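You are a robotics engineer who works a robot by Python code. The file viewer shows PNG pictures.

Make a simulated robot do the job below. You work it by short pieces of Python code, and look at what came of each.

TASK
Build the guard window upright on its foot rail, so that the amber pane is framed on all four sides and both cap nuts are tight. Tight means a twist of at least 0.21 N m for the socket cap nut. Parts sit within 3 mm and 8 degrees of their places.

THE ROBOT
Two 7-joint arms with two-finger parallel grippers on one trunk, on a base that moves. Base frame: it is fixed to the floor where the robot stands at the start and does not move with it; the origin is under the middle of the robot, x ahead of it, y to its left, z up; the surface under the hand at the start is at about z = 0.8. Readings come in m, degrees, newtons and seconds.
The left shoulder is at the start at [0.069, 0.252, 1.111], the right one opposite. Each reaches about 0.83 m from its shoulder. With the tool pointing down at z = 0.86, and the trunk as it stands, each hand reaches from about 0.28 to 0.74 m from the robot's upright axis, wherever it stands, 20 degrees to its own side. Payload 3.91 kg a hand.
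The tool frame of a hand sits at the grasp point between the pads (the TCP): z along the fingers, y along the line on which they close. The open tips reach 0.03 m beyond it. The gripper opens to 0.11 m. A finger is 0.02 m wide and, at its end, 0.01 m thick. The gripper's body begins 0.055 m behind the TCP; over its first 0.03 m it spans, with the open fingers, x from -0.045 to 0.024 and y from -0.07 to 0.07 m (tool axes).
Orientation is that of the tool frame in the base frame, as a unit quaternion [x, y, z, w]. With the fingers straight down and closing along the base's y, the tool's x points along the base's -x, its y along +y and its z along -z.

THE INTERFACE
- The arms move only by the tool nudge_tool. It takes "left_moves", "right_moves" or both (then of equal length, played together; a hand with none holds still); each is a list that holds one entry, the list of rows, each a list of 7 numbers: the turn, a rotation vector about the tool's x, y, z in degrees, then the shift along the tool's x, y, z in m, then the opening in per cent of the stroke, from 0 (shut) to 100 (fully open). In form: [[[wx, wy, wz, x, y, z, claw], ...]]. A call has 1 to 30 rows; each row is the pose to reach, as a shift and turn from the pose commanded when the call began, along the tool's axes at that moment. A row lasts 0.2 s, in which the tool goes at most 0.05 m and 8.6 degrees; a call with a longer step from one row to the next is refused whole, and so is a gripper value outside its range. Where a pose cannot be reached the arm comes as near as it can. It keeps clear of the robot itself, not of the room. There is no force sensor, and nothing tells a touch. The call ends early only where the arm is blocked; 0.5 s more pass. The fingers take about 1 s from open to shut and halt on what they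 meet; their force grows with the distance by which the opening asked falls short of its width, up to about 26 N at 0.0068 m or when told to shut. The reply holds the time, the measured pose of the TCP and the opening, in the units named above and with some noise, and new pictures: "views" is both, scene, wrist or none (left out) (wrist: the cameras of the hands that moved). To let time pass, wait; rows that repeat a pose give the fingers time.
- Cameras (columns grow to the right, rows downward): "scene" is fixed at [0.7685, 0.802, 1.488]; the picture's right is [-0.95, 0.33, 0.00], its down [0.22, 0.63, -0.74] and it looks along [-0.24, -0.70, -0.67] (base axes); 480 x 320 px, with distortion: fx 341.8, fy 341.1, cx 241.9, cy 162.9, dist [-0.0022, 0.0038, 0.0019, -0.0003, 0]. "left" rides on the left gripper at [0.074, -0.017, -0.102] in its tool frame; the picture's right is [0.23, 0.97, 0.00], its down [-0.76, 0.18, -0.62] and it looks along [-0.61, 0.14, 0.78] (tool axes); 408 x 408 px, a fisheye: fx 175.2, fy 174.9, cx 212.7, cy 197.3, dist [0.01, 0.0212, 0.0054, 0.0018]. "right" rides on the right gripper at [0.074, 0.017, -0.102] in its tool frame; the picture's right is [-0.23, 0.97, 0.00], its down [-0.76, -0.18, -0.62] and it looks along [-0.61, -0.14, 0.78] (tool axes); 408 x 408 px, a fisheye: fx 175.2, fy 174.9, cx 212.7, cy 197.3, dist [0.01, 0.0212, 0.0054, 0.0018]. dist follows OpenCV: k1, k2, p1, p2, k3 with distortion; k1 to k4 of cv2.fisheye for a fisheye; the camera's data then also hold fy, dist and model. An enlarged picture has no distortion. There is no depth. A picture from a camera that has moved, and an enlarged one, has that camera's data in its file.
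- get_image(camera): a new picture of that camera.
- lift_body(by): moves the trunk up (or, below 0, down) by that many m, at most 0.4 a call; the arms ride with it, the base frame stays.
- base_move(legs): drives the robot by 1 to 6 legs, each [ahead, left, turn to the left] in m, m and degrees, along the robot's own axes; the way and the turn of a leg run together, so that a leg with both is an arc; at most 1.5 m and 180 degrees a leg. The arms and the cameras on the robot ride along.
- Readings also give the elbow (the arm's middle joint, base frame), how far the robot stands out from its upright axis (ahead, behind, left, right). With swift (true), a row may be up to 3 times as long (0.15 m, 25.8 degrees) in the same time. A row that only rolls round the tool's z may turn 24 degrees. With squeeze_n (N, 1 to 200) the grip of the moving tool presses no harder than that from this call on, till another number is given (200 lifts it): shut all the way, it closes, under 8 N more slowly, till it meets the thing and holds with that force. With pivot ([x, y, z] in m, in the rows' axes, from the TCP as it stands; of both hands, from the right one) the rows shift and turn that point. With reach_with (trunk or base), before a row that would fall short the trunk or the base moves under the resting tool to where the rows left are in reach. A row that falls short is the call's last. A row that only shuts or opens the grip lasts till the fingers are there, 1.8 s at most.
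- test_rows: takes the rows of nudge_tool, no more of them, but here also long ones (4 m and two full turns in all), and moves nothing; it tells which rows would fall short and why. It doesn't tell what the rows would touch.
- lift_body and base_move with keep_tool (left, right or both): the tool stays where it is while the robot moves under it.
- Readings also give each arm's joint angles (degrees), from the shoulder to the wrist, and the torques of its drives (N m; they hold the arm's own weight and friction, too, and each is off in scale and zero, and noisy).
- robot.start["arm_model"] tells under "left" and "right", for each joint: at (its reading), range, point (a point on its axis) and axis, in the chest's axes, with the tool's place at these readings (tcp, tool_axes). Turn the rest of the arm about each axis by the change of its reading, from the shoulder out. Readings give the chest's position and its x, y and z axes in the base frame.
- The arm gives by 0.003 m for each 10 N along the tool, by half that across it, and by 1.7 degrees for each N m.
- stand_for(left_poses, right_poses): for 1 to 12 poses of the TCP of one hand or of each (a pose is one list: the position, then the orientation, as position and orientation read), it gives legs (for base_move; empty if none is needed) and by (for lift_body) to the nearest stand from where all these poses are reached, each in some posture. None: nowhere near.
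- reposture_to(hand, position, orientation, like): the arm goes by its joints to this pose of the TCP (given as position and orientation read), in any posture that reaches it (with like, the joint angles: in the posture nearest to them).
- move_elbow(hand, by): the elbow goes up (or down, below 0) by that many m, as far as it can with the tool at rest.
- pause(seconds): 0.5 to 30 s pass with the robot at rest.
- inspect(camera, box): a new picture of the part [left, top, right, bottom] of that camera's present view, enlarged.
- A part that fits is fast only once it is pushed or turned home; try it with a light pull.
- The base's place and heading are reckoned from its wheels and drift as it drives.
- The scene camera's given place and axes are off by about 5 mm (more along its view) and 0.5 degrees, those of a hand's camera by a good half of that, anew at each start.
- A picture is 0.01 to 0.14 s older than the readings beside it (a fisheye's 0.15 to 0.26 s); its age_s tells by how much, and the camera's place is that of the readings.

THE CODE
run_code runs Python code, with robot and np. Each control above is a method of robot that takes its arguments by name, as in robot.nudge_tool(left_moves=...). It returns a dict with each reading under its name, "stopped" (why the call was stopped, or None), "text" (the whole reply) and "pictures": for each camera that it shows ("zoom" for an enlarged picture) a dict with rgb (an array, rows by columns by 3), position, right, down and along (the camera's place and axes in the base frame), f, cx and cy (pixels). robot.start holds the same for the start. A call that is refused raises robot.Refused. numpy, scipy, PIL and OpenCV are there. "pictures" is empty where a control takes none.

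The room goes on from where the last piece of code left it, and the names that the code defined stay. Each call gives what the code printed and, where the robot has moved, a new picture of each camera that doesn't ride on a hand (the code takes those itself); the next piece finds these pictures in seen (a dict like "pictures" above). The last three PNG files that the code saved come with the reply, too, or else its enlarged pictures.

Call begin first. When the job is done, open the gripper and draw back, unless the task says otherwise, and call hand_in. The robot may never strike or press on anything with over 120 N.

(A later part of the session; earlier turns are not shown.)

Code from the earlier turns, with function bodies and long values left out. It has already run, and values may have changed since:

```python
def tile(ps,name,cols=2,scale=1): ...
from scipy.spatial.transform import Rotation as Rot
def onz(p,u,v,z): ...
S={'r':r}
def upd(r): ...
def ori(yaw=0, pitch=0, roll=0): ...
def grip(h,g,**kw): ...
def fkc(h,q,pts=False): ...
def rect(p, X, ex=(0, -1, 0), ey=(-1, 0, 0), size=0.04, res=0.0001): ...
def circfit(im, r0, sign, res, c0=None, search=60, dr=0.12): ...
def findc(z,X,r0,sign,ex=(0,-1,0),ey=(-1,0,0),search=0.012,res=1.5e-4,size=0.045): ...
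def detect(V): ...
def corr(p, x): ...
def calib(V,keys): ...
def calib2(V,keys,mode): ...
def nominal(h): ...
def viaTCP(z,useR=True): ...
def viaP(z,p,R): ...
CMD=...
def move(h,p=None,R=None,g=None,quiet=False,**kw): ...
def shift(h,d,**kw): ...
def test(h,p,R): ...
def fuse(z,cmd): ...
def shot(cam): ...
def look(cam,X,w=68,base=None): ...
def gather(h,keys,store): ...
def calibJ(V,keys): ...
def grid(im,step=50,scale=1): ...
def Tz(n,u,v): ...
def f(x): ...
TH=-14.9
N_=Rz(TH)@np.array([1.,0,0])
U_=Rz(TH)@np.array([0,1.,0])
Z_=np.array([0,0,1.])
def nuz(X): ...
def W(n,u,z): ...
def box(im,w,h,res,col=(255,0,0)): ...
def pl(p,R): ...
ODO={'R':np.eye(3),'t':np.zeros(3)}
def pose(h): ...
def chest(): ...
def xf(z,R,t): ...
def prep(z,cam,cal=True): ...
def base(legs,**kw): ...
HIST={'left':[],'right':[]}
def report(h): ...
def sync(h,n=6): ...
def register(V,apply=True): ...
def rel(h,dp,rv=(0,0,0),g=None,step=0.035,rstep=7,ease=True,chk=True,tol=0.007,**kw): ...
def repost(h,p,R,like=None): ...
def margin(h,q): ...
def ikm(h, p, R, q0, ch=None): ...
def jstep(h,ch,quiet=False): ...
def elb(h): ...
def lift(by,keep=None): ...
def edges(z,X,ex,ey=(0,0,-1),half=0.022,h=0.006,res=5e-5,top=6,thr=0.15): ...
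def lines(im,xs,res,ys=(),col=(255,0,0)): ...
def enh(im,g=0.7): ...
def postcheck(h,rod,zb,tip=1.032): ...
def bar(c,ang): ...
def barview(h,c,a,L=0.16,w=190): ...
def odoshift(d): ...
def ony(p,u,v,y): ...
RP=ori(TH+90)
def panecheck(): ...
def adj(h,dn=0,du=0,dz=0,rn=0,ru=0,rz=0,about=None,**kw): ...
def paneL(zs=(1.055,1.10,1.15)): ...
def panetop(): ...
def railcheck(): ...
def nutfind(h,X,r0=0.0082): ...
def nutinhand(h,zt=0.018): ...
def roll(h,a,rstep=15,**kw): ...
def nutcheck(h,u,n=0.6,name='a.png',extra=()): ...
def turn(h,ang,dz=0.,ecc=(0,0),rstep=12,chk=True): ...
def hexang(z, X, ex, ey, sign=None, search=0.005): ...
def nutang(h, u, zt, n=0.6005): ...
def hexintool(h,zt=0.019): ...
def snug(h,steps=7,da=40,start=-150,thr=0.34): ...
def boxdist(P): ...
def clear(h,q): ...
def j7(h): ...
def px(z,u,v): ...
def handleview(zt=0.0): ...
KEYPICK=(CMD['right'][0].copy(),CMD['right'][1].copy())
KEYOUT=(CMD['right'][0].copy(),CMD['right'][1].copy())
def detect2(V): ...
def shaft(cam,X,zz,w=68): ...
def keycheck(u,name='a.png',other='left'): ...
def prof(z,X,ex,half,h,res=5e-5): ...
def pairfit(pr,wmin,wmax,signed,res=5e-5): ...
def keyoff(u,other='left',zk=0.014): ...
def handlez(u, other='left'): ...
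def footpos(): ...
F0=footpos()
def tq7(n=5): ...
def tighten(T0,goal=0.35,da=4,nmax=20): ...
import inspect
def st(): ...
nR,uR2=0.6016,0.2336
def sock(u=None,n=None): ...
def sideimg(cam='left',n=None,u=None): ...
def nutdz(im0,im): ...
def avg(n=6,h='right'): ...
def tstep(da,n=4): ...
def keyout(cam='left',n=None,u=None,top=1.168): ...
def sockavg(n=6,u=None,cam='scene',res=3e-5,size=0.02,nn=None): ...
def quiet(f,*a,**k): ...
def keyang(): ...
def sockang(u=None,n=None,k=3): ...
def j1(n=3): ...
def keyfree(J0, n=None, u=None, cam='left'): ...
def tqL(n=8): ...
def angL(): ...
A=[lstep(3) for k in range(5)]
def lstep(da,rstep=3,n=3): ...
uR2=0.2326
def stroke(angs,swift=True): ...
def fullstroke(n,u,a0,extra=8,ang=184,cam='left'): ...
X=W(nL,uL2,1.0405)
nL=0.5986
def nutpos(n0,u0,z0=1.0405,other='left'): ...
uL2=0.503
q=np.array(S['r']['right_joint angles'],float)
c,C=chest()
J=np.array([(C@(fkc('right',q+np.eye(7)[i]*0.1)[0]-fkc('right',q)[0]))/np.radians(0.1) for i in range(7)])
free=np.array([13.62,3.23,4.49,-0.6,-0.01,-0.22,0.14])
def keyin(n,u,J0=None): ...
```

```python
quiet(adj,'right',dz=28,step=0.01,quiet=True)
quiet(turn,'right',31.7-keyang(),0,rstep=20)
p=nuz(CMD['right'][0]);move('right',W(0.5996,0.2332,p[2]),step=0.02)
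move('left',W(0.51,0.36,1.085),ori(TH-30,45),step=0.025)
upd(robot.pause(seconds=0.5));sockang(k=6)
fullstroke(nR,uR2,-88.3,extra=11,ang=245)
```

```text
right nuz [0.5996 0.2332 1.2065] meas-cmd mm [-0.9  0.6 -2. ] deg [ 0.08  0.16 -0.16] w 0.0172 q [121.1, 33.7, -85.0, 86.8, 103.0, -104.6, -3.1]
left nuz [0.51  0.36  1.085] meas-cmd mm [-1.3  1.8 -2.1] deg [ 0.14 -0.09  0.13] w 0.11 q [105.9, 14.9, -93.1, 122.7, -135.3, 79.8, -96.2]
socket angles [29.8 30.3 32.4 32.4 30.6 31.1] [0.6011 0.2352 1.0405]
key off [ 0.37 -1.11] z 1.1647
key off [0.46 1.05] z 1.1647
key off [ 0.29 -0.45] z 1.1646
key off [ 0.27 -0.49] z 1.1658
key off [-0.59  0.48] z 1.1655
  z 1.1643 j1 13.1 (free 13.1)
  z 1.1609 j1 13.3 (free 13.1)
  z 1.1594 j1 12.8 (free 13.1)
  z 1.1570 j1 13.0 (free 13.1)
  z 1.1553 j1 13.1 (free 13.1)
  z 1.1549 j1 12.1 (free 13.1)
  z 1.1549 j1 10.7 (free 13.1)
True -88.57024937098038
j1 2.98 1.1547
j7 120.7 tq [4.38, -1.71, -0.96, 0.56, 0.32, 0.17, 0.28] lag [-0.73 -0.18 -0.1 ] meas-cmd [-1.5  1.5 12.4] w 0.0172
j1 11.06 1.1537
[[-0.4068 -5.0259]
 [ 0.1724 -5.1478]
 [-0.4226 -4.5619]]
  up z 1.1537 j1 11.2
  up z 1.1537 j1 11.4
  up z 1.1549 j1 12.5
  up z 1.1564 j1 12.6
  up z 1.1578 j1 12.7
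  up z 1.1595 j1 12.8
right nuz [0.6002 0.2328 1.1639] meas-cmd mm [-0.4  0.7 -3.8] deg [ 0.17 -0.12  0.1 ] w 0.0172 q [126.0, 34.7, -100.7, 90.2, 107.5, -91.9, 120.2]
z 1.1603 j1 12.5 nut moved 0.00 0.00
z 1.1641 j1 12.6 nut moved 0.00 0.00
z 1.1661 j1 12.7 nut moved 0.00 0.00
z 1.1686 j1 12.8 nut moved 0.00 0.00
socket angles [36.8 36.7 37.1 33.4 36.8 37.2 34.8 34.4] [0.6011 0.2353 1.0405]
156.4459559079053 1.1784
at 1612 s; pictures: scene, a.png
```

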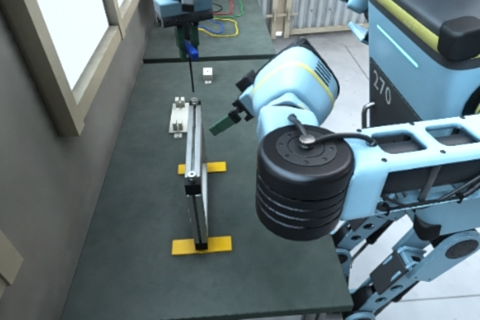

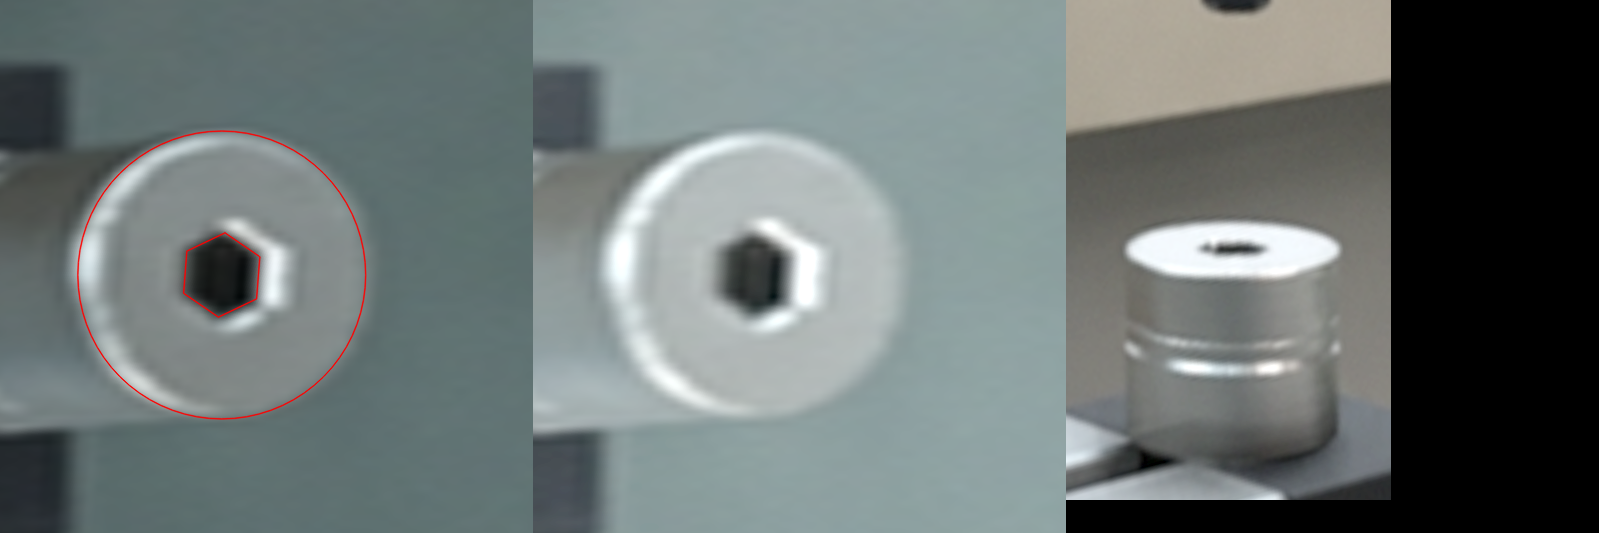

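```python
quiet(adj,'right',dz=30,step=0.01,quiet=True)
quiet(turn,'right',0.5-keyang(),0,rstep=20)
move('left',W(0.47,0.44,1.13),ori(TH-15,20),step=0.025)
move('right',W(0.54,0.10,1.21),step=0.025)
sc=shot('scene')
for px in ((150,60),(275,57),(60,319),(350,305)): print(px,nuz(onz(sc,px,0.8)) if onz.__code__.co_argcount==3 else nuz(onz(sc,*px,0.8)))
print(S['r']['text'])
```

```text
left nuz [0.47 0.44 1.13] meas-cmd mm [-1.5  1.9  0. ] deg [-0.28  0.19 -0.05] w 0.11 q [111.9, 20.8, -81.6, 122.7, -98.3, 94.5, -93.2]
right nuz [0.54 0.1  1.21] meas-cmd mm [-0.6  0.  -1.7] deg [0.1  0.21 0.02] w 0.0172 q [125.2, 56.5, -87.9, 101.1, 105.3, -106.6, -42.9]
(150, 60) [ 0.8455 -0.511   0.8   ]
(275, 57) [ 0.2761 -0.4956  0.8   ]
(60, 319) [0.88   0.6533 0.8   ]
(350, 305) [0.292  0.6698 0.8   ]
t: 1619.5
left_position: [0.5665, 0.304, 1.1296]
left_orientation: [0.258, 0.951, -0.047, 0.167]
left_gripper_width: 0.11
left_joint angles: [111.8, 20.8, -81.6, 122.8, -98.4, 94.4, -93.2]
left_joint torques: [15.55, -0.15, 7.21, -0.7, -0.36, 0.11, 0.01]
left_elbow: [0.6346, 0.6199, 1.2698]
right_position: [0.5445, -0.0443, 1.2083]
right_orientation: [-0.602, 0.798, 0.001, -0.002]
right_gripper_width: 0.0172
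right_joint angles: [125.2, 56.5, -87.9, 101.1, 105.3, -106.6, -42.9]
right_joint torques: [10.92, -4.65, 5.11, -1.62, 0.06, -0.31, 0.2]
right_elbow: [0.2773, -0.1694, 1.3022]
right joints allow a turn about the tool's z of: [220.0, -130.0]
trunk travel left (down, up): [-0.483, 0.032]
robot x, y, heading: [0.2043, 0.3808, -15.8]
stands out: [0.501, 0.28, 0.405, 0.582]
chest position: [0.2138, 0.3826, 1.2348]
chest axes: [[0.9301, -0.2651, -0.2541], [0.2742, 0.9617, 0.0001], [0.2443, -0.0697, 0.9672]]
at 1619 s; pictures: scene
```

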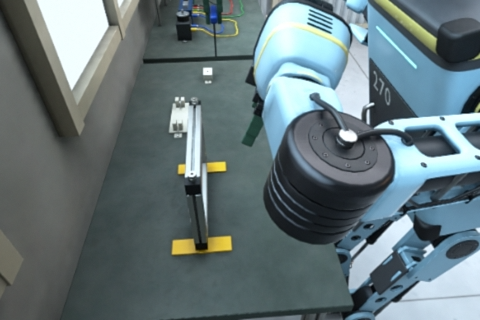

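```python
r=base([[0,-0.36,0]]); print(r.get('stopped'))
for h in CMD: CMD[h]=(CMD[h][0]+HIST[h][-1][:3]*0.8,CMD[h][1]);HIST[h]=[]
print(footpos()-F0)
print(nuz(CMD['right'][0]),nuz(CMD['left'][0]),elb('right'),elb('left'))
b=shot('right');H0=W(0.5834,-0.3233,0.830);z=look('right',H0,w=80,base=b)
tile([b['rgb'],z['rgb'],shot('left')['rgb']],'a.png',3,1.2)
```

```text
[0.2043, 0.3808, -15.8] -> [0.0992, 0.0358, -16.5] stands out [0.501, 0.28, 0.406, 0.58]
left nuz [0.4603 0.0746 1.13  ] meas-cmd mm [3.6 1.8 0.6] deg [-0.32  0.15  0.14] w 0.11 q [111.8, 20.8, -81.6, 122.8, -98.4, 94.4, -93.2]
right nuz [ 0.5261 -0.2662  1.21  ] meas-cmd mm [ 6.  -0.7 -2.7] deg [0.11 0.21 0.15] w 0.0172 q [125.2, 56.4, -87.9, 101.1, 105.3, -106.6, -42.9]
None
[[-0.4361 -4.9326]
 [ 0.2242 -5.4441]
 [-0.42   -4.5398]]
[ 0.531  -0.2668  1.2078] [0.4631 0.0761 1.1305] [ 0.309  -0.4541  1.3028] [0.45   0.3954 1.2722]
at 1624 s; pictures: scene, a.png
```

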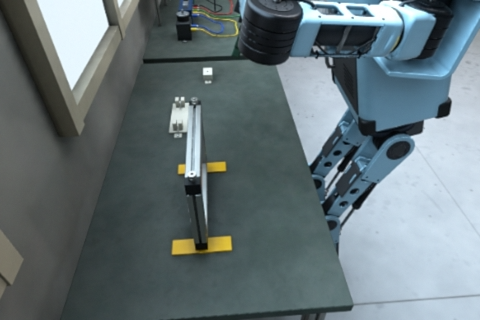

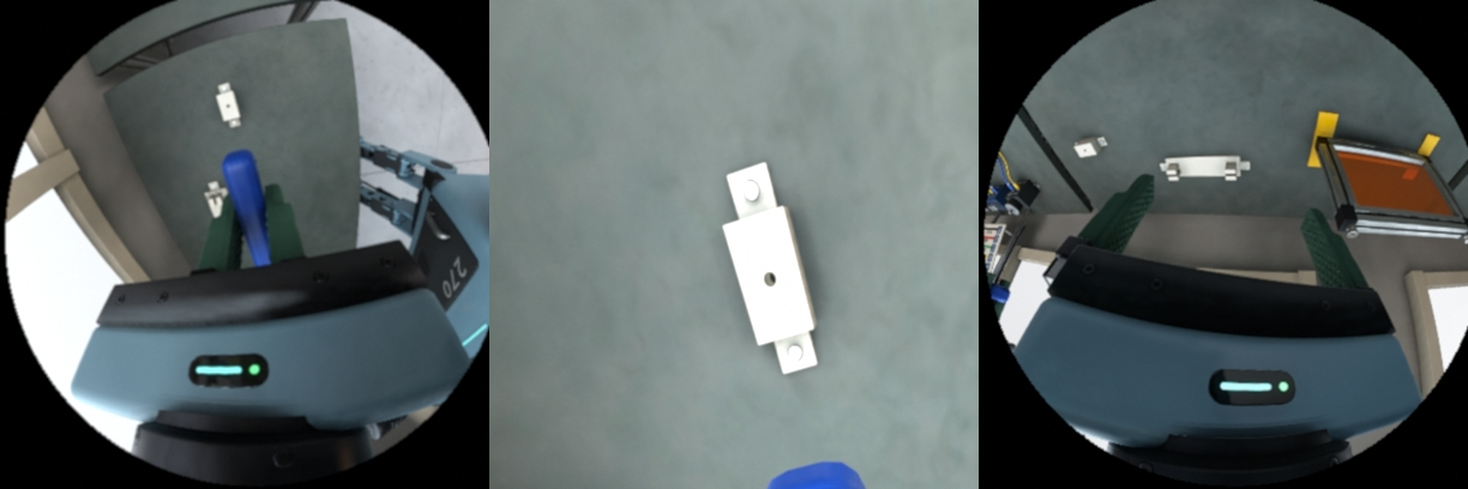

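```python
Y,rr,e,im=findc(z,H0,0.00375,1,ex=-U_,ey=-N_);print(nuz(Y),rr,e)
Y2,rr2,e2,im2=findc(z,H0,0.00375,-1,ex=-U_,ey=-N_);print(nuz(Y2),rr2,e2)
Y=Y if abs(e)>abs(e2) else Y2
h0=nuz(Y)
print(test('right',W(h0[0],h0[1],1.0),RP),test('right',W(h0[0],h0[1],0.92),RP))
for (n,u,zz,yaw,pit) in [(0.49,-0.18,0.92,-30,45),(0.49,-0.15,0.94,-30,35),(0.48,-0.12,0.94,-40,35),(0.46,-0.15,0.94,-30,30)]:
    P=W(n,u,zz);Rr=ori(TH+yaw,pit);c=P+Rr@[0.074,-0.017,-0.102];d=c-Y;L=np.linalg.norm(d);dt=Rr.T@(-d/L)
    print((n,u,zz,yaw,pit),'cam-hole',nuz(d).round(3),'dir',dt.round(2),test('left',P,Rr))
tile([im,im2],'a.png',2,1.5)
```

```text
[ 0.5743 -0.3265  0.83  ] 0.003346435614061466 4.938131757418764e-05
[ 0.5889 -0.3208  0.83  ] 0.004017502440189622 0.0002657776675305868
every row is in reach every row is in reach
(0.49, -0.18, 0.92, -30, 45) cam-hole [-0.215  0.188  0.11 ] dir [-0.39 -0.18  0.9 ] every row is in reach
(0.49, -0.15, 0.94, -30, 35) cam-hole [-0.211  0.216  0.151] dir [-0.45 -0.24  0.86] every row is in reach
(0.48, -0.12, 0.94, -40, 35) cam-hole [-0.211  0.264  0.151] dir [-0.5  -0.18  0.85] every row is in reach
(0.46, -0.15, 0.94, -30, 30) cam-hole [-0.237  0.214  0.161] dir [-0.53 -0.19  0.83] every row is in reach
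at 1624 s; pictures: scene, a.png
```

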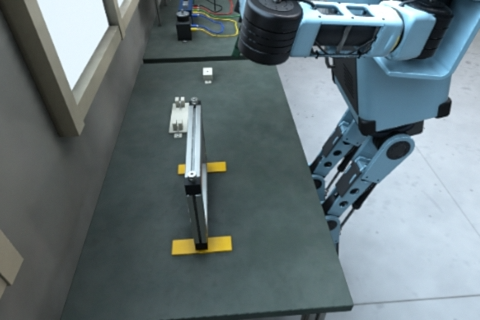

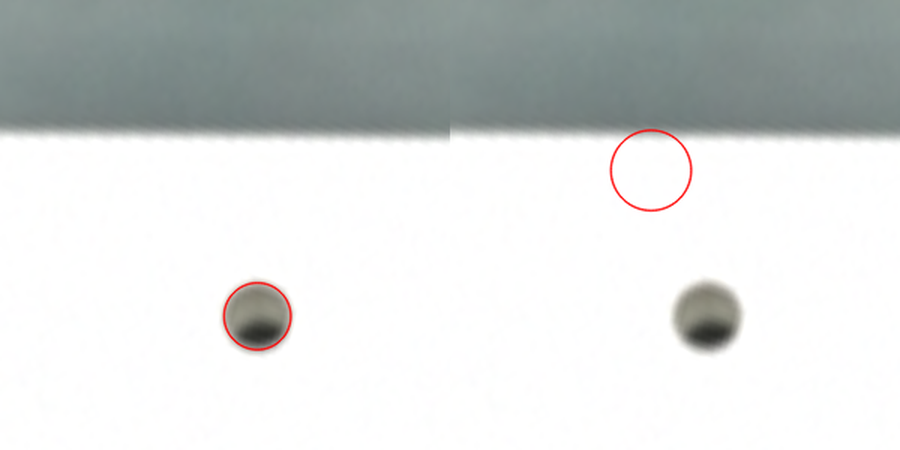

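```python
H0=W(0.5743,-0.3265,0.830)
move('right',W(0.5743,-0.3265,1.10),RP,step=0.025);move('right',W(0.5743,-0.3265,1.0),RP,step=0.02);print(elb('right'))
move('left',W(0.46,-0.04,1.04),ori(TH-25,28),step=0.025);print(elb('left'))
upd(robot.pause(seconds=0.5));z=look('right',H0,w=68);Y,rr,e,im=findc(z,H0,0.0035,1,ex=-U_,ey=-N_,search=0.006);p,R=pose('right');print(nuz(Y),rr,nuz(p+R@[0,0,0.119]))
tile([im,z['rgb']],'a.png',2,1.2)
```

```text
right nuz [ 0.5743 -0.3265  1.1   ] meas-cmd mm [ 0.   4.3 -0.9] deg [-0.13  0.39 -0.16] w 0.0172 q [114.4, 59.7, -93.0, 94.0, 95.3, -95.3, -56.5]
right nuz [ 0.5743 -0.3265  1.    ] meas-cmd mm [ 0.3  2.3 -0.8] deg [-0.13  0.39 -0.16] w 0.0172 q [105.0, 60.0, -97.1, 94.8, 89.7, -83.5, -56.1]
[ 0.3043 -0.4678  1.2259]
left nuz [ 0.46 -0.04  1.04] meas-cmd mm [ 1.2  0.5 -2. ] deg [0.03 0.26 0.23] w 0.11 q [104.4, 3.3, -93.5, 112.8, -119.5, 85.3, -92.2]
[0.461  0.2973 1.2247]
[ 0.5755 -0.3269  0.83  ] 0.003614510322235685 [ 0.5735 -0.3247  0.8802]
at 1632 s; pictures: scene, a.png
```

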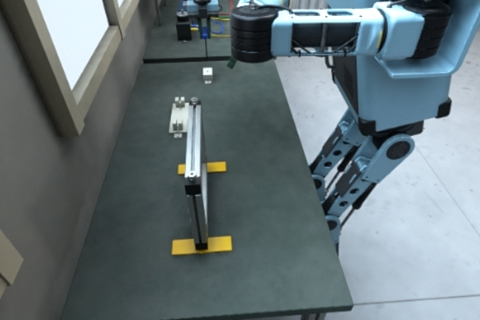

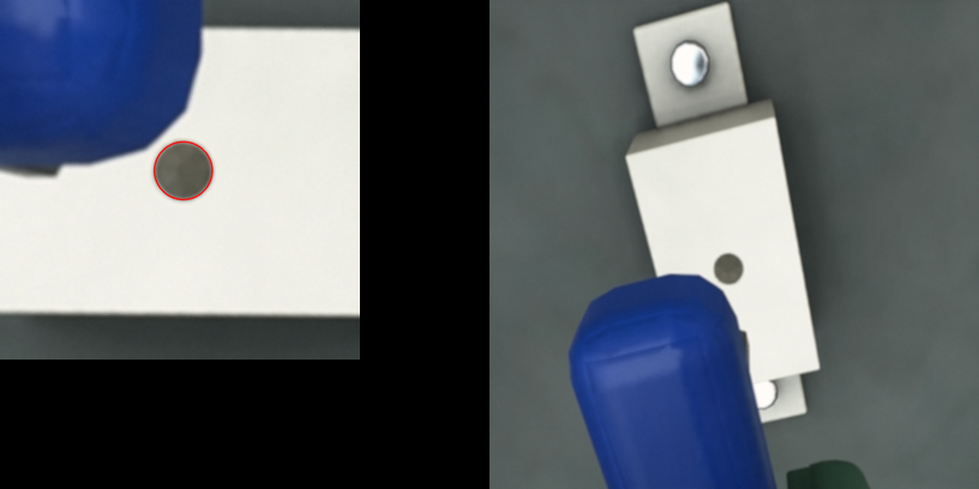

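```python
H0=Y.copy();e=nuz(H0-(p+R@[0,0,0.119]))*1e3
adj('right',dn=e[0],du=e[1],dz=-40,step=0.008)
move('left',W(0.485,-0.15,0.95),ori(TH-30,36),step=0.02);print(elb('left'))
upd(robot.pause(seconds=0.5))
def holeviews():
    A=[]
    for cam in('left','scene'):
        z=look(cam,H0+[0,0,0.005]); d=H0-z['position'];d[2]=0;d/=np.linalg.norm(d);ex=np.cross(d,Z_);print(cam,'right',nuz(ex)[:2].round(3))
        A.append(lines(enh(rect(z,H0+[0,0,0.006],ex,-Z_,(0.036,0.05),7e-5)),[0],7e-5,[0.006]))
    tile(A,'a.png',2,1.1);p,R=pose('right');print('tip',nuz(p+R@[0,0,0.119]),S['r']['right_joint torques'])
holeviews()
```

```text
right nuz [ 0.5763 -0.3287  0.96  ] meas-cmd mm [1.  2.1 0.4] deg [-0.13  0.39 -0.16] w 0.0172 q [100.7, 59.0, -97.8, 92.6, 87.5, -79.2, -56.9]
left nuz [ 0.485 -0.15   0.95 ] meas-cmd mm [1.5 0.6 0.8] deg [-0.1   0.15  0.05] w 0.11 q [95.7, -12.9, -103.9, 89.0, -135.4, 71.7, -95.0]
[0.4362 0.2022 1.1732]
left right [-0.747 -0.665]
scene right [-1.   -0.03]
tip [ 0.5763 -0.3267  0.8414] [11.16, 1.87, 5.31, -0.02, 0.02, -0.16, 0.18]
at 1637 s; pictures: scene, a.png
```

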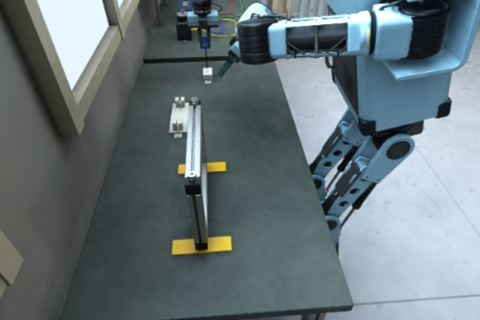

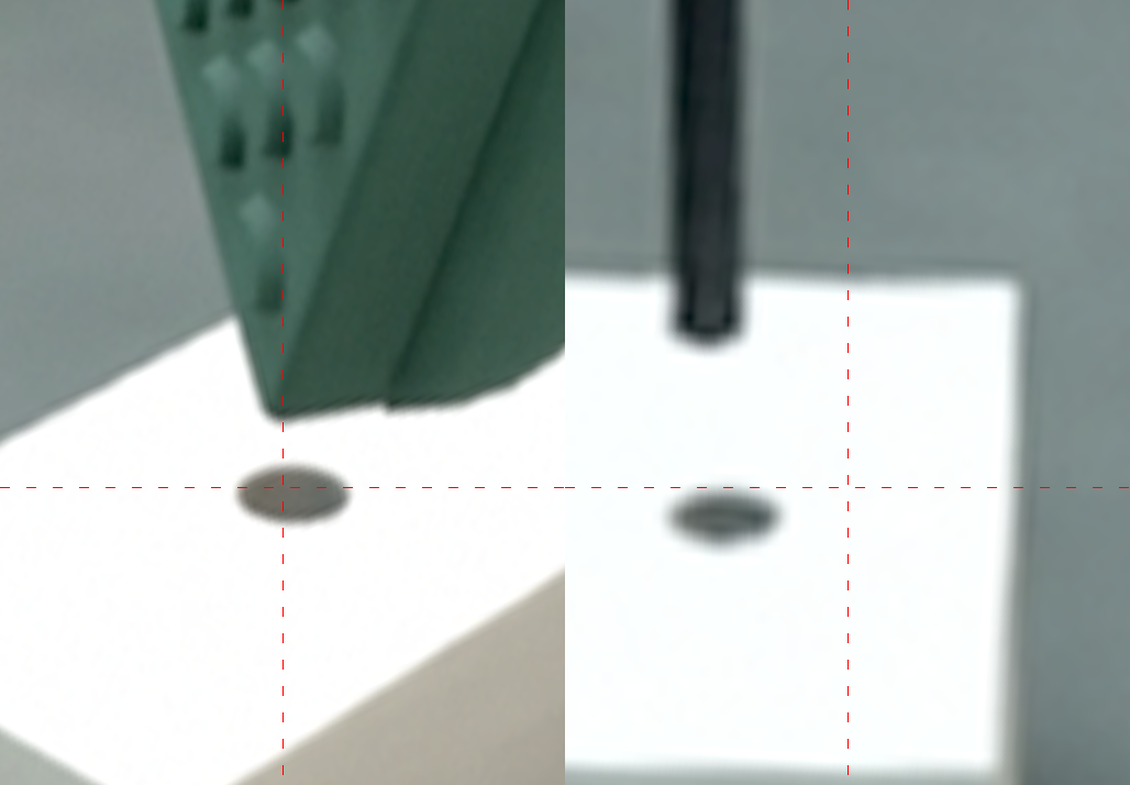

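```python
grip('left',20)
adj('right',dn=-1.1,dz=-7,step=0.003);upd(robot.pause(seconds=0.5));holeviews()
```

```text
left width 0.0215
right nuz [ 0.5752 -0.3287  0.953 ] meas-cmd mm [ 0.7  2.1 -1.1] deg [-0.13  0.39 -0.16] w 0.0172 q [99.8, 59.0, -97.9, 92.6, 87.0, -78.4, -56.8]
left right [-0.747 -0.665]
scene right [-1.   -0.03]
tip [ 0.5752 -0.3268  0.833 ] [11.1, 1.14, 5.86, 0.69, 0.05, -0.22, 0.14]
at 1640 s; pictures: scene, a.png
```

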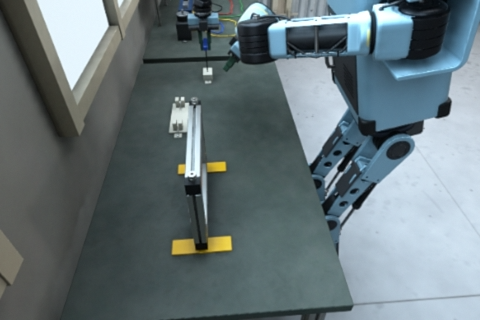

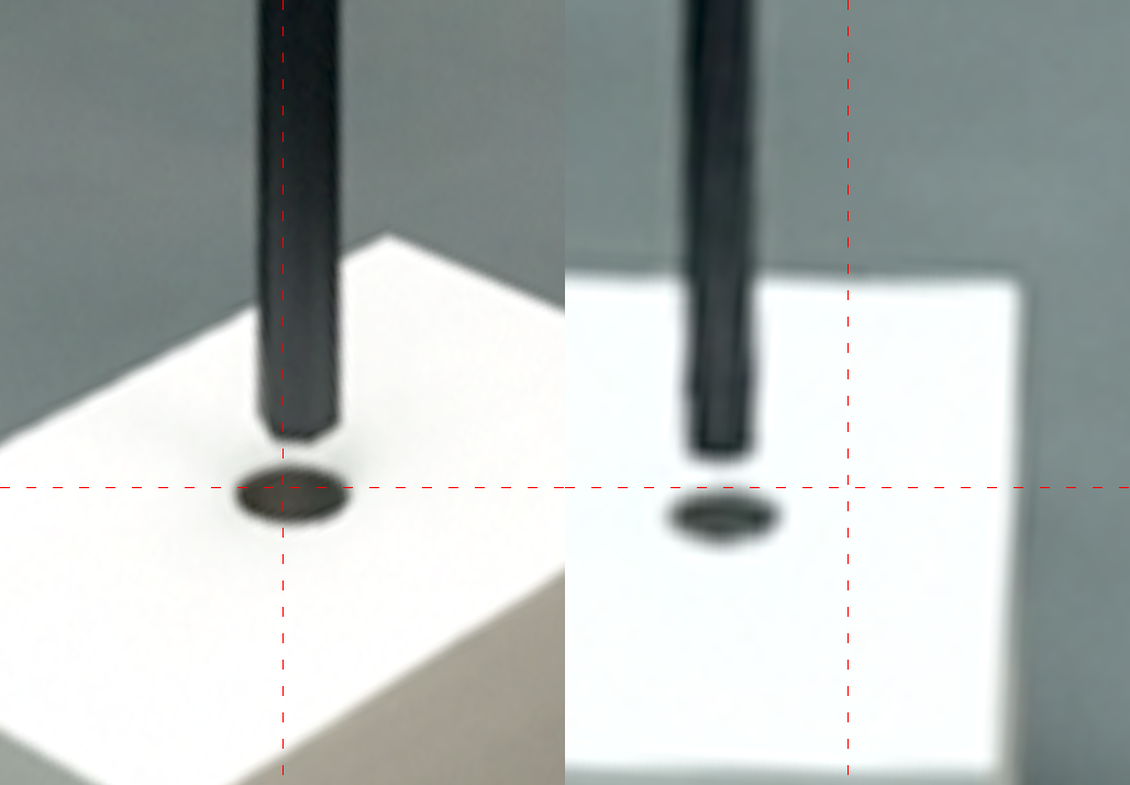

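```python
quiet(adj,'right',du=0.7,step=0.001);J0=j1(4)
for k in range(14):
    z=pose('right')[0][2]
    quiet(adj,'right',dz=-3 if z>0.926 else -1.2,step=0.002,quiet=True);t=j1(2);z=pose('right')[0][2];print('z %.4f j1 %.1f (free %.1f)'%(z,t,J0))
    if t<J0-0.9 or z<0.9205: break
holeviews()
```

```text
z 0.9485 j1 10.8 (free 11.1)
z 0.9481 j1 10.8 (free 11.1)
z 0.9440 j1 10.9 (free 11.1)
z 0.9405 j1 11.2 (free 11.1)
z 0.9381 j1 10.7 (free 11.1)
z 0.9343 j1 11.4 (free 11.1)
z 0.9321 j1 10.9 (free 11.1)
z 0.9291 j1 11.1 (free 11.1)
z 0.9253 j1 11.1 (free 11.1)
z 0.9250 j1 11.2 (free 11.1)
z 0.9228 j1 11.3 (free 11.1)
z 0.9223 j1 11.1 (free 11.1)
z 0.9203 j1 11.0 (free 11.1)
left right [-0.747 -0.665]
scene right [-1.   -0.03]
tip [ 0.5741 -0.3245  0.8013] [10.93, 1.99, 5.62, 0.43, -0.04, -0.18, 0.13]
at 1666 s; pictures: scene, a.png
```

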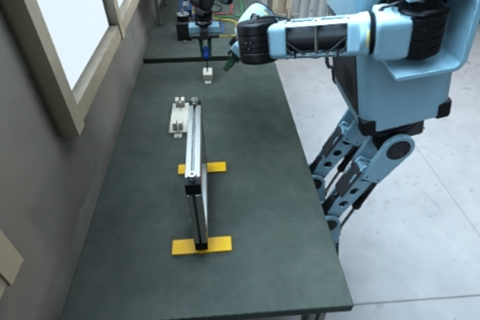

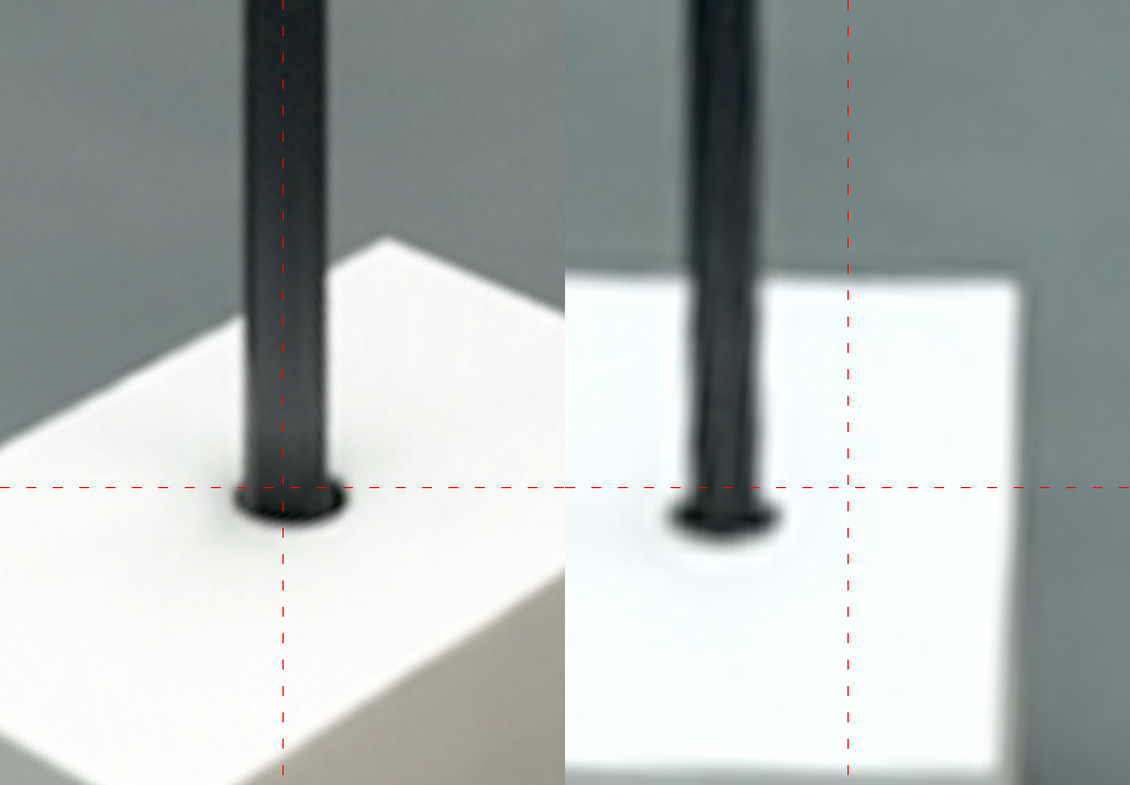

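```python
for k in range(3):
    quiet(adj,'right',dz=-0.9,step=0.001,quiet=True);t=j1(3);z=pose('right')[0][2];print('z %.4f j1 %.1f'%(z,t))
    if t<J0-0.45: break
for g in (17,21,27,45): grip('right',g)
upd(robot.pause(seconds=1.0))
z1=look('scene',H0+W(0.008,0,0.05),w=80)
adj('right',dz=70,step=0.012);upd(robot.pause(seconds=1.5))
z2=look('right',H0+[0,0,0.085],w=130);z3=look('left',H0+[0,0,0.05],w=130);z4=look('scene',H0+W(0.008,0,0.05),w=80)
tile([z1['rgb'],z4['rgb'],rect(z2,H0+[0,0,0.09],-U_,-N_,0.12,3e-4),z3['rgb']],'a.png',2,1.2)
```

```text
z 0.9196 j1 11.2
z 0.9191 j1 11.2
z 0.9188 j1 10.4
right width 0.0185
right width 0.0226
right width 0.0297
right width 0.0498
right nuz [ 0.5752 -0.328   0.9885] meas-cmd mm [0.9 3.7 0.4] deg [-0.2   0.3   0.09] w 0.0498 q [103.3, 59.8, -96.2, 94.3, 88.6, -82.8, -56.5]
at 1680 s; pictures: scene, a.png
```

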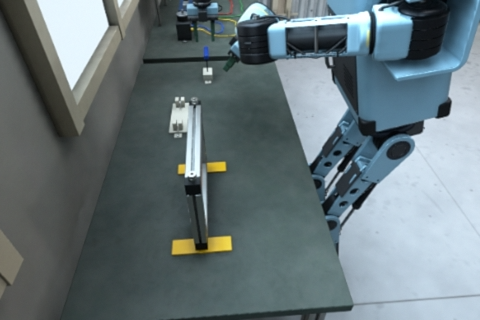

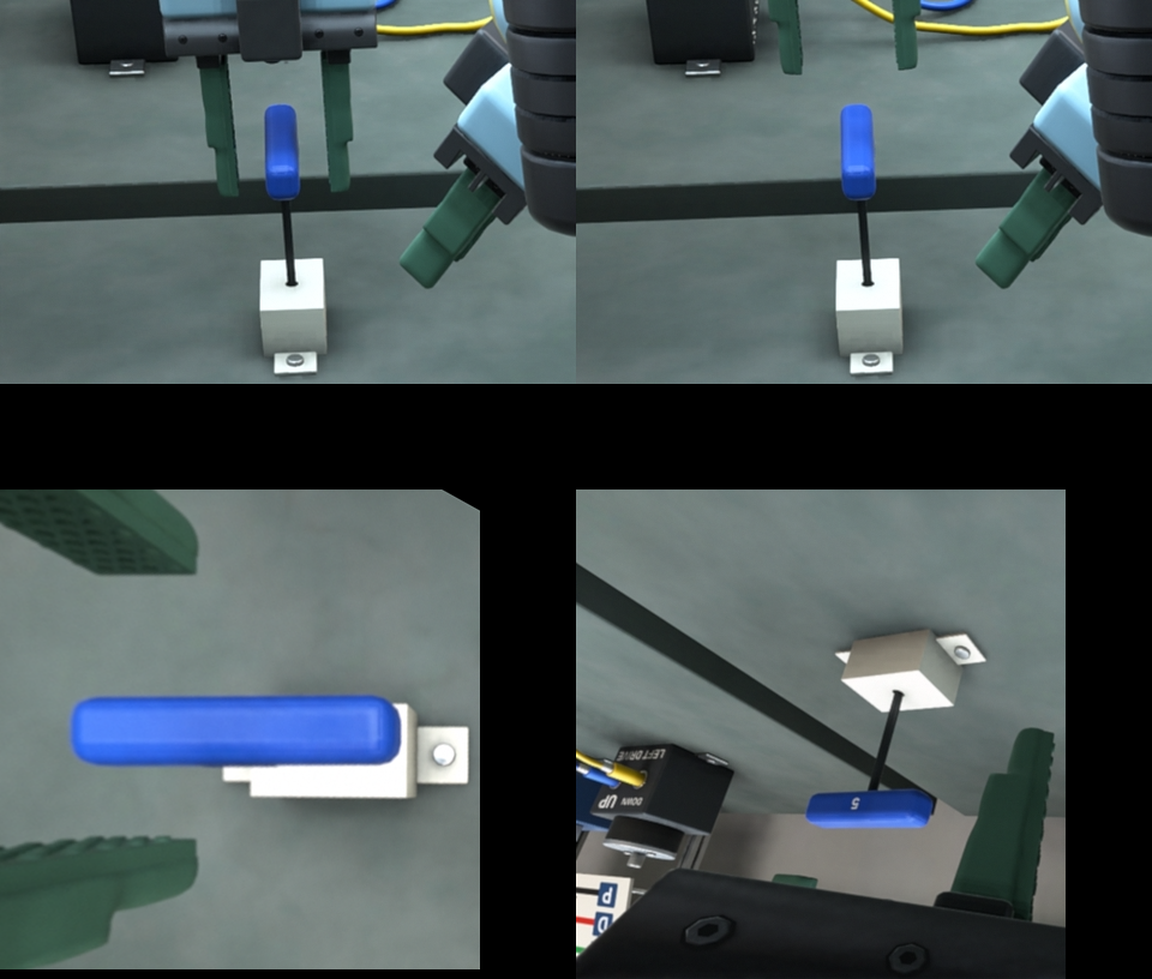

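```python
move('right',W(0.575,-0.328,1.08),g=100,step=0.025)
move('right',W(0.47,-0.26,1.15),step=0.025)
move('left',W(0.46,-0.04,1.04),ori(TH-25,28),g=100,step=0.025)
move('left',W(0.45,0.12,1.08),ori(TH-5,20),step=0.025);print(elb('left'))
print(test('left',W(0.44,0.36,1.02),ori(TH+10,15)))
b=shot('left');tile([b['rgb']],'a.png',1,1.5)
```

```text
right nuz [ 0.575 -0.328  1.08 ] meas-cmd mm [ 1.2  1.6 -0.1] deg [-0.11  0.23  0.09] w 0.1094 q [112.0, 60.3, -92.5, 94.7, 93.7, -93.6, -56.8]
right nuz [ 0.47 -0.26  1.15] meas-cmd mm [ 0.6  0.9 -0.3] deg [-0.27  0.21  0.09] w 0.1094 q [121.8, 65.5, -89.2, 119.3, 104.2, -100.8, -36.0]
left nuz [ 0.46 -0.04  1.04] meas-cmd mm [-0.   0.7  0.3] deg [-0.14  0.25 -0.07] w 0.1101 q [104.6, 3.4, -93.3, 113.3, -119.4, 85.4, -92.0]
left nuz [0.45 0.12 1.08] meas-cmd mm [0.7 1.  0.3] deg [-0.37 -0.05 -0.06] w 0.1101 q [107.7, 27.0, -86.5, 131.4, -104.9, 95.0, -80.5]
[0.441  0.4323 1.2453]
every row is in reach
at 1688 s; pictures: scene, a.png
```

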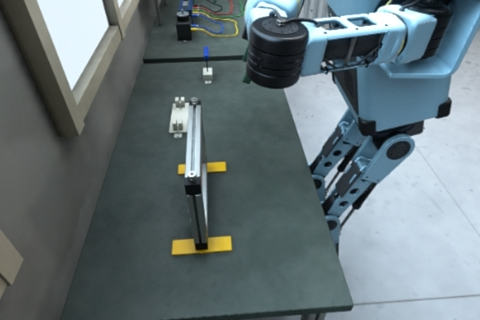

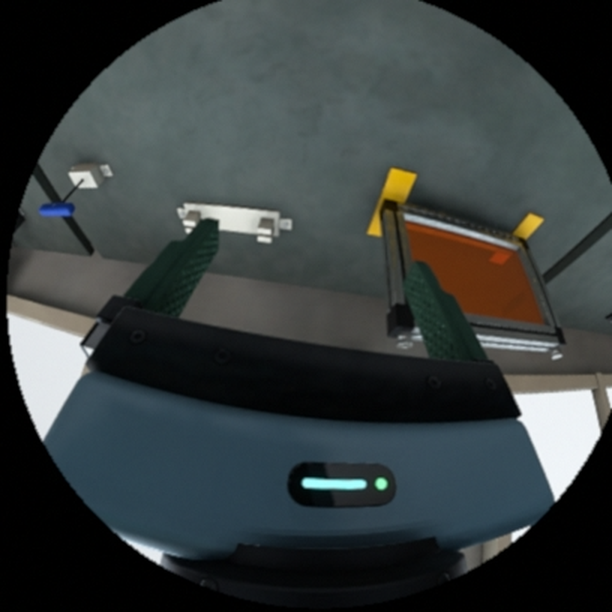

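```python
move('left',W(0.44,0.35,1.02),ori(TH+3,22),step=0.025);print(elb('left'));upd(robot.pause(seconds=0.5))
nf=0.5985-0.009-0.015
A=[];b=shot('left')
for (u,zz) in((0.503,1.01),(0.233,1.01),(0.503,0.83),(0.233,0.83)):
    X=W(nf,u,zz);z=look('left',X,w=75,base=b);A.append(enh(rect(z,X,-U_,-Z_,(0.09,0.08),1.8e-4)))
X=W(nf,0.368,0.92);A.append(rect(b,X,-U_,-Z_,(0.36,0.32),7.2e-4))
tile(A,'a.png',3,1)
print(footpos()-F0)
for (u,n) in((uR2,nR),(uL2,nL)): sockang(u,n,k=5)
```

```text
Traceback (most recent call last):
  File "code171", line 1, in <module>
    move('left',W(0.44,0.35,1.02),ori(TH+3,22),step=0.025);print(elb('left'));upd(robot.pause(seconds=0.5))
    ~~~~^^^^^^^^^^^^^^^^^^^^^^^^^^^^^^^^^^^^^^^^^^^^^^^^^^
  File "code11", line 25, in move
    r=rel(h,R0.T@(p-p0),Rot.from_matrix(R0.T@R).as_rotvec(degrees=True),g,**kw)
  File "code25", line 16, in rel
    if 'every row' not in t: raise RuntimeError('not moved: '+t)
                             ^^^^^^^^^^^^^^^^^^^^^^^^^^^^^^^^^^^
RuntimeError: not moved: left hand would fall short: row 9, 10, 11, 12, 13, 14 (row 9: joint 4 at its end (1 is at the shoulder); short by 0.022 m and 1.0 degrees; the last pose is in reach with the trunk moved by -0.2 m; with reach_with the robot looks for a place from which the rows are in reach)
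at 1688 s; pictures: scene
```

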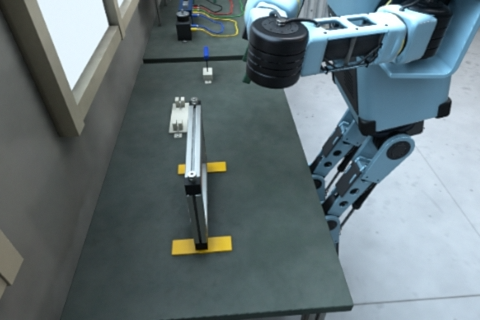

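```python
move('left',W(0.45,0.33,1.03),ori(TH+3,12),step=0.025);print(elb('left'));upd(robot.pause(seconds=0.5))
nf=0.5985-0.009-0.015
A=[];b=shot('left')
for (u,zz) in((0.503,1.01),(0.233,1.01),(0.503,0.83),(0.233,0.83)):
    X=W(nf,u,zz);z=look('left',X,w=75,base=b);A.append(enh(rect(z,X,-U_,-Z_,(0.09,0.08),1.8e-4)))
X=W(nf,0.368,0.92);A.append(rect(b,X,-U_,-Z_,(0.36,0.32),7.2e-4))
tile(A,'a.png',3,1)
print(footpos()-F0)
for (u,n) in((uR2,nR),(uL2,nL)): sockang(u,n,k=5)
```

```text
left nuz [0.45 0.33 1.03] meas-cmd mm [-0.5  1.4 -0.3] deg [ 0.   -0.01  0.25] w 0.1101 q [100.7, 68.7, -88.7, 138.6, -104.5, 86.1, -105.4]
[0.2818 0.6123 1.2191]
[[-0.4259 -4.912 ]
 [ 0.1835 -5.3545]
 [-0.4216 -4.5208]]
socket angles [36.6 33.7 37.5 36.7 37.3] [0.6011 0.2352 1.0405]
socket angles [38.5 39.9 41.  40.3 40.2] [0.5982 0.5048 1.0405]
at 1692 s; pictures: scene, a.png
```

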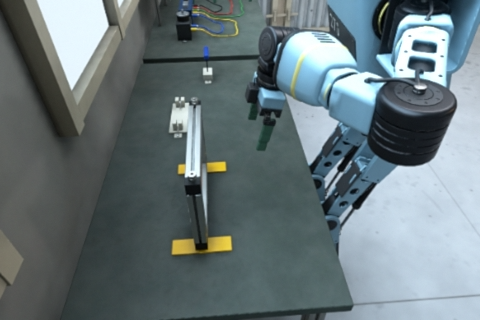

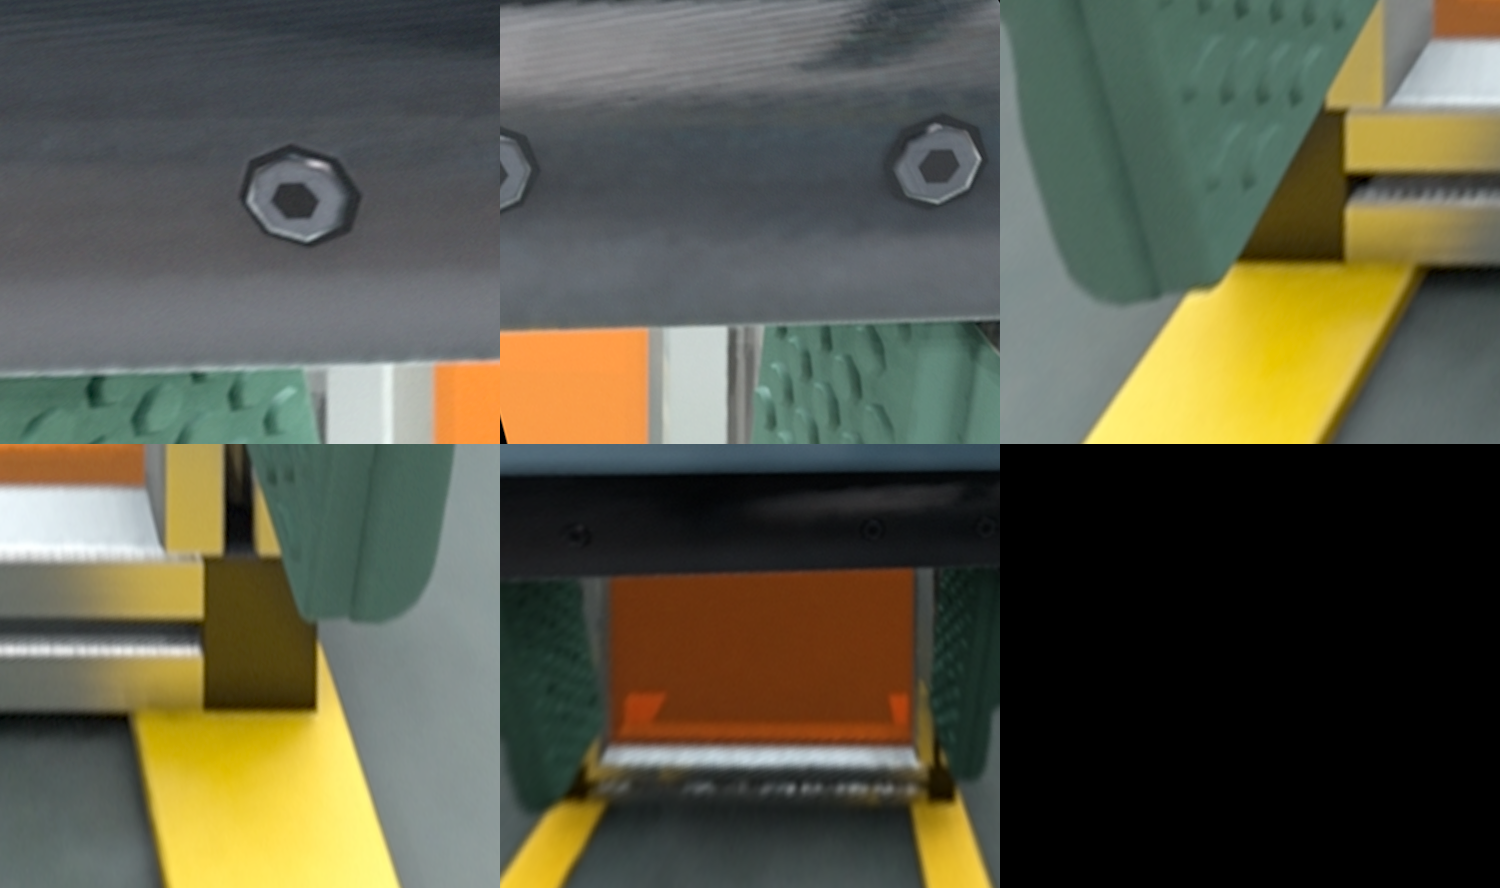

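```python
r=base([[-0.10,0,0]])
for h in CMD: CMD[h]=(CMD[h][0]+HIST[h][-1][:3]*0.8,CMD[h][1]);HIST[h]=[]
move('left',W(0.40,0.35,1.13),ori(TH+3,16),step=0.025);print(elb('left'));upd(robot.pause(seconds=0.5))
A=[];b=shot('left')
for (u,zz) in((0.503,1.01),(0.233,1.01),(0.503,0.83),(0.233,0.83)):
    X=W(nf,u,zz);z=look('left',X,w=68,base=b);A.append(enh(rect(z,X,-U_,-Z_,(0.09,0.08),1.8e-4)))
X=W(nf,0.368,0.92);z=look('left',X,w=170,base=b);A.append(rect(z,X,-U_,-Z_,(0.36,0.32),7.2e-4))
z=look('scene',W(0.6,0.37,0.92),w=240);A.append(z['rgb'])
tile(A,'a.png',3,1)
```

```text
[0.0991, 0.0354, -16.5] -> [0.0073, 0.0662, -16.5] stands out [0.452, 0.28, 0.613, 0.61]
left nuz [0.353  0.3354 1.03  ] meas-cmd mm [-3.  -2.5 -0.8] deg [ 0.   -0.01  0.25] w 0.1101 q [100.7, 68.7, -88.7, 138.6, -104.5, 86.2, -105.5]
right nuz [ 0.373  -0.2546  1.15  ] meas-cmd mm [-2.9 -2.4  0.1] deg [-0.02  0.16  0.09] w 0.1094 q [121.6, 65.5, -89.3, 119.2, 104.1, -100.7, -36.2]
left nuz [0.4  0.35 1.13] meas-cmd mm [-0.6 -0.8 -0.6] deg [-0.04  0.16  0.08] w 0.1101 q [109.9, 66.4, -79.4, 128.6, -93.3, 94.3, -114.3]
[0.1924 0.604  1.2479]
at 1697 s; pictures: scene, a.png
```

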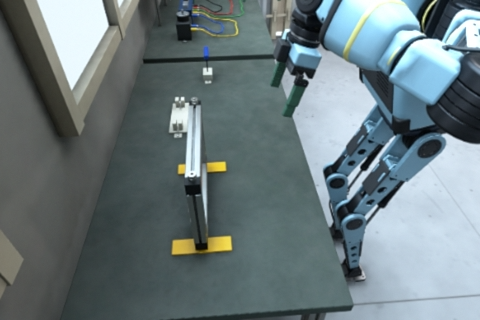

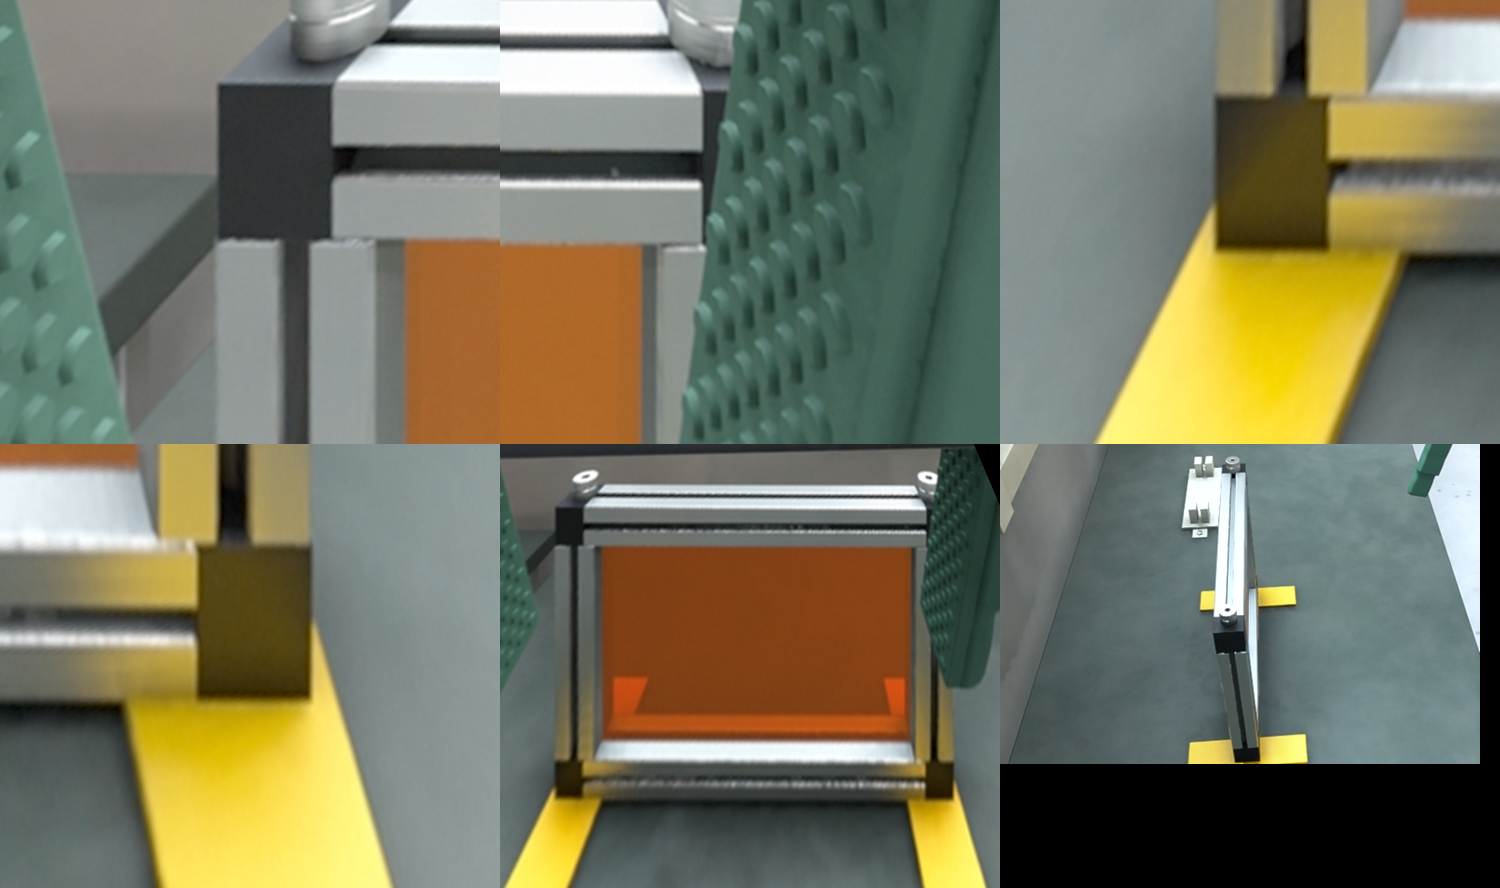

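```python
s0=prep(dict(robot.start['pictures']['scene']),'scene');s1=shot('scene')
def cen(z):
    out=[]
    for X in(W(0.545,0.505,0.806),W(0.545,0.24,0.806),W(0.655,0.505,0.806)):
        im=rect(z,X,N_,U_,(0.055,0.09),3e-4).astype(float); w=np.clip((im[...,0]-im[...,2]-20)/100,0,1)
        ys,xs=np.indices(w.shape); out.append(((w*xs).sum()/w.sum()*0.3,(w*ys).sum()/w.sum()*0.3,w.sum()*0.09))
    return np.array(out)
print(cen(s0).round(1));print(cen(s1).round(1))
X=W(0.6,0.37,0.806)
tile([rect(s0,X,N_,U_,(0.2,0.36),5e-4),rect(s1,X,N_,U_,(0.2,0.36),5e-4)],'a.png',2,1)
print(test('right',W(0.6,0.17,0.885),ori(TH+90,45)))
```

```text
[[  34.1   49.1 1715.4]
 [  33.9   43.9 1830.7]
 [  21.5   49.1 1803.4]]
[[  33.1   43.8 1793.8]
 [  34.4   38.1 1769.9]
 [  20.5   44.9 1653.2]]
right hand would fall short: row 1 (row 1: the arm is stretched; short by 0.019 m and 2.0 degrees; the last pose is in reach with the trunk moved by -0.1 m; with reach_with the robot looks for a place from which the rows are in reach)
at 1697 s; pictures: scene, a.png
```

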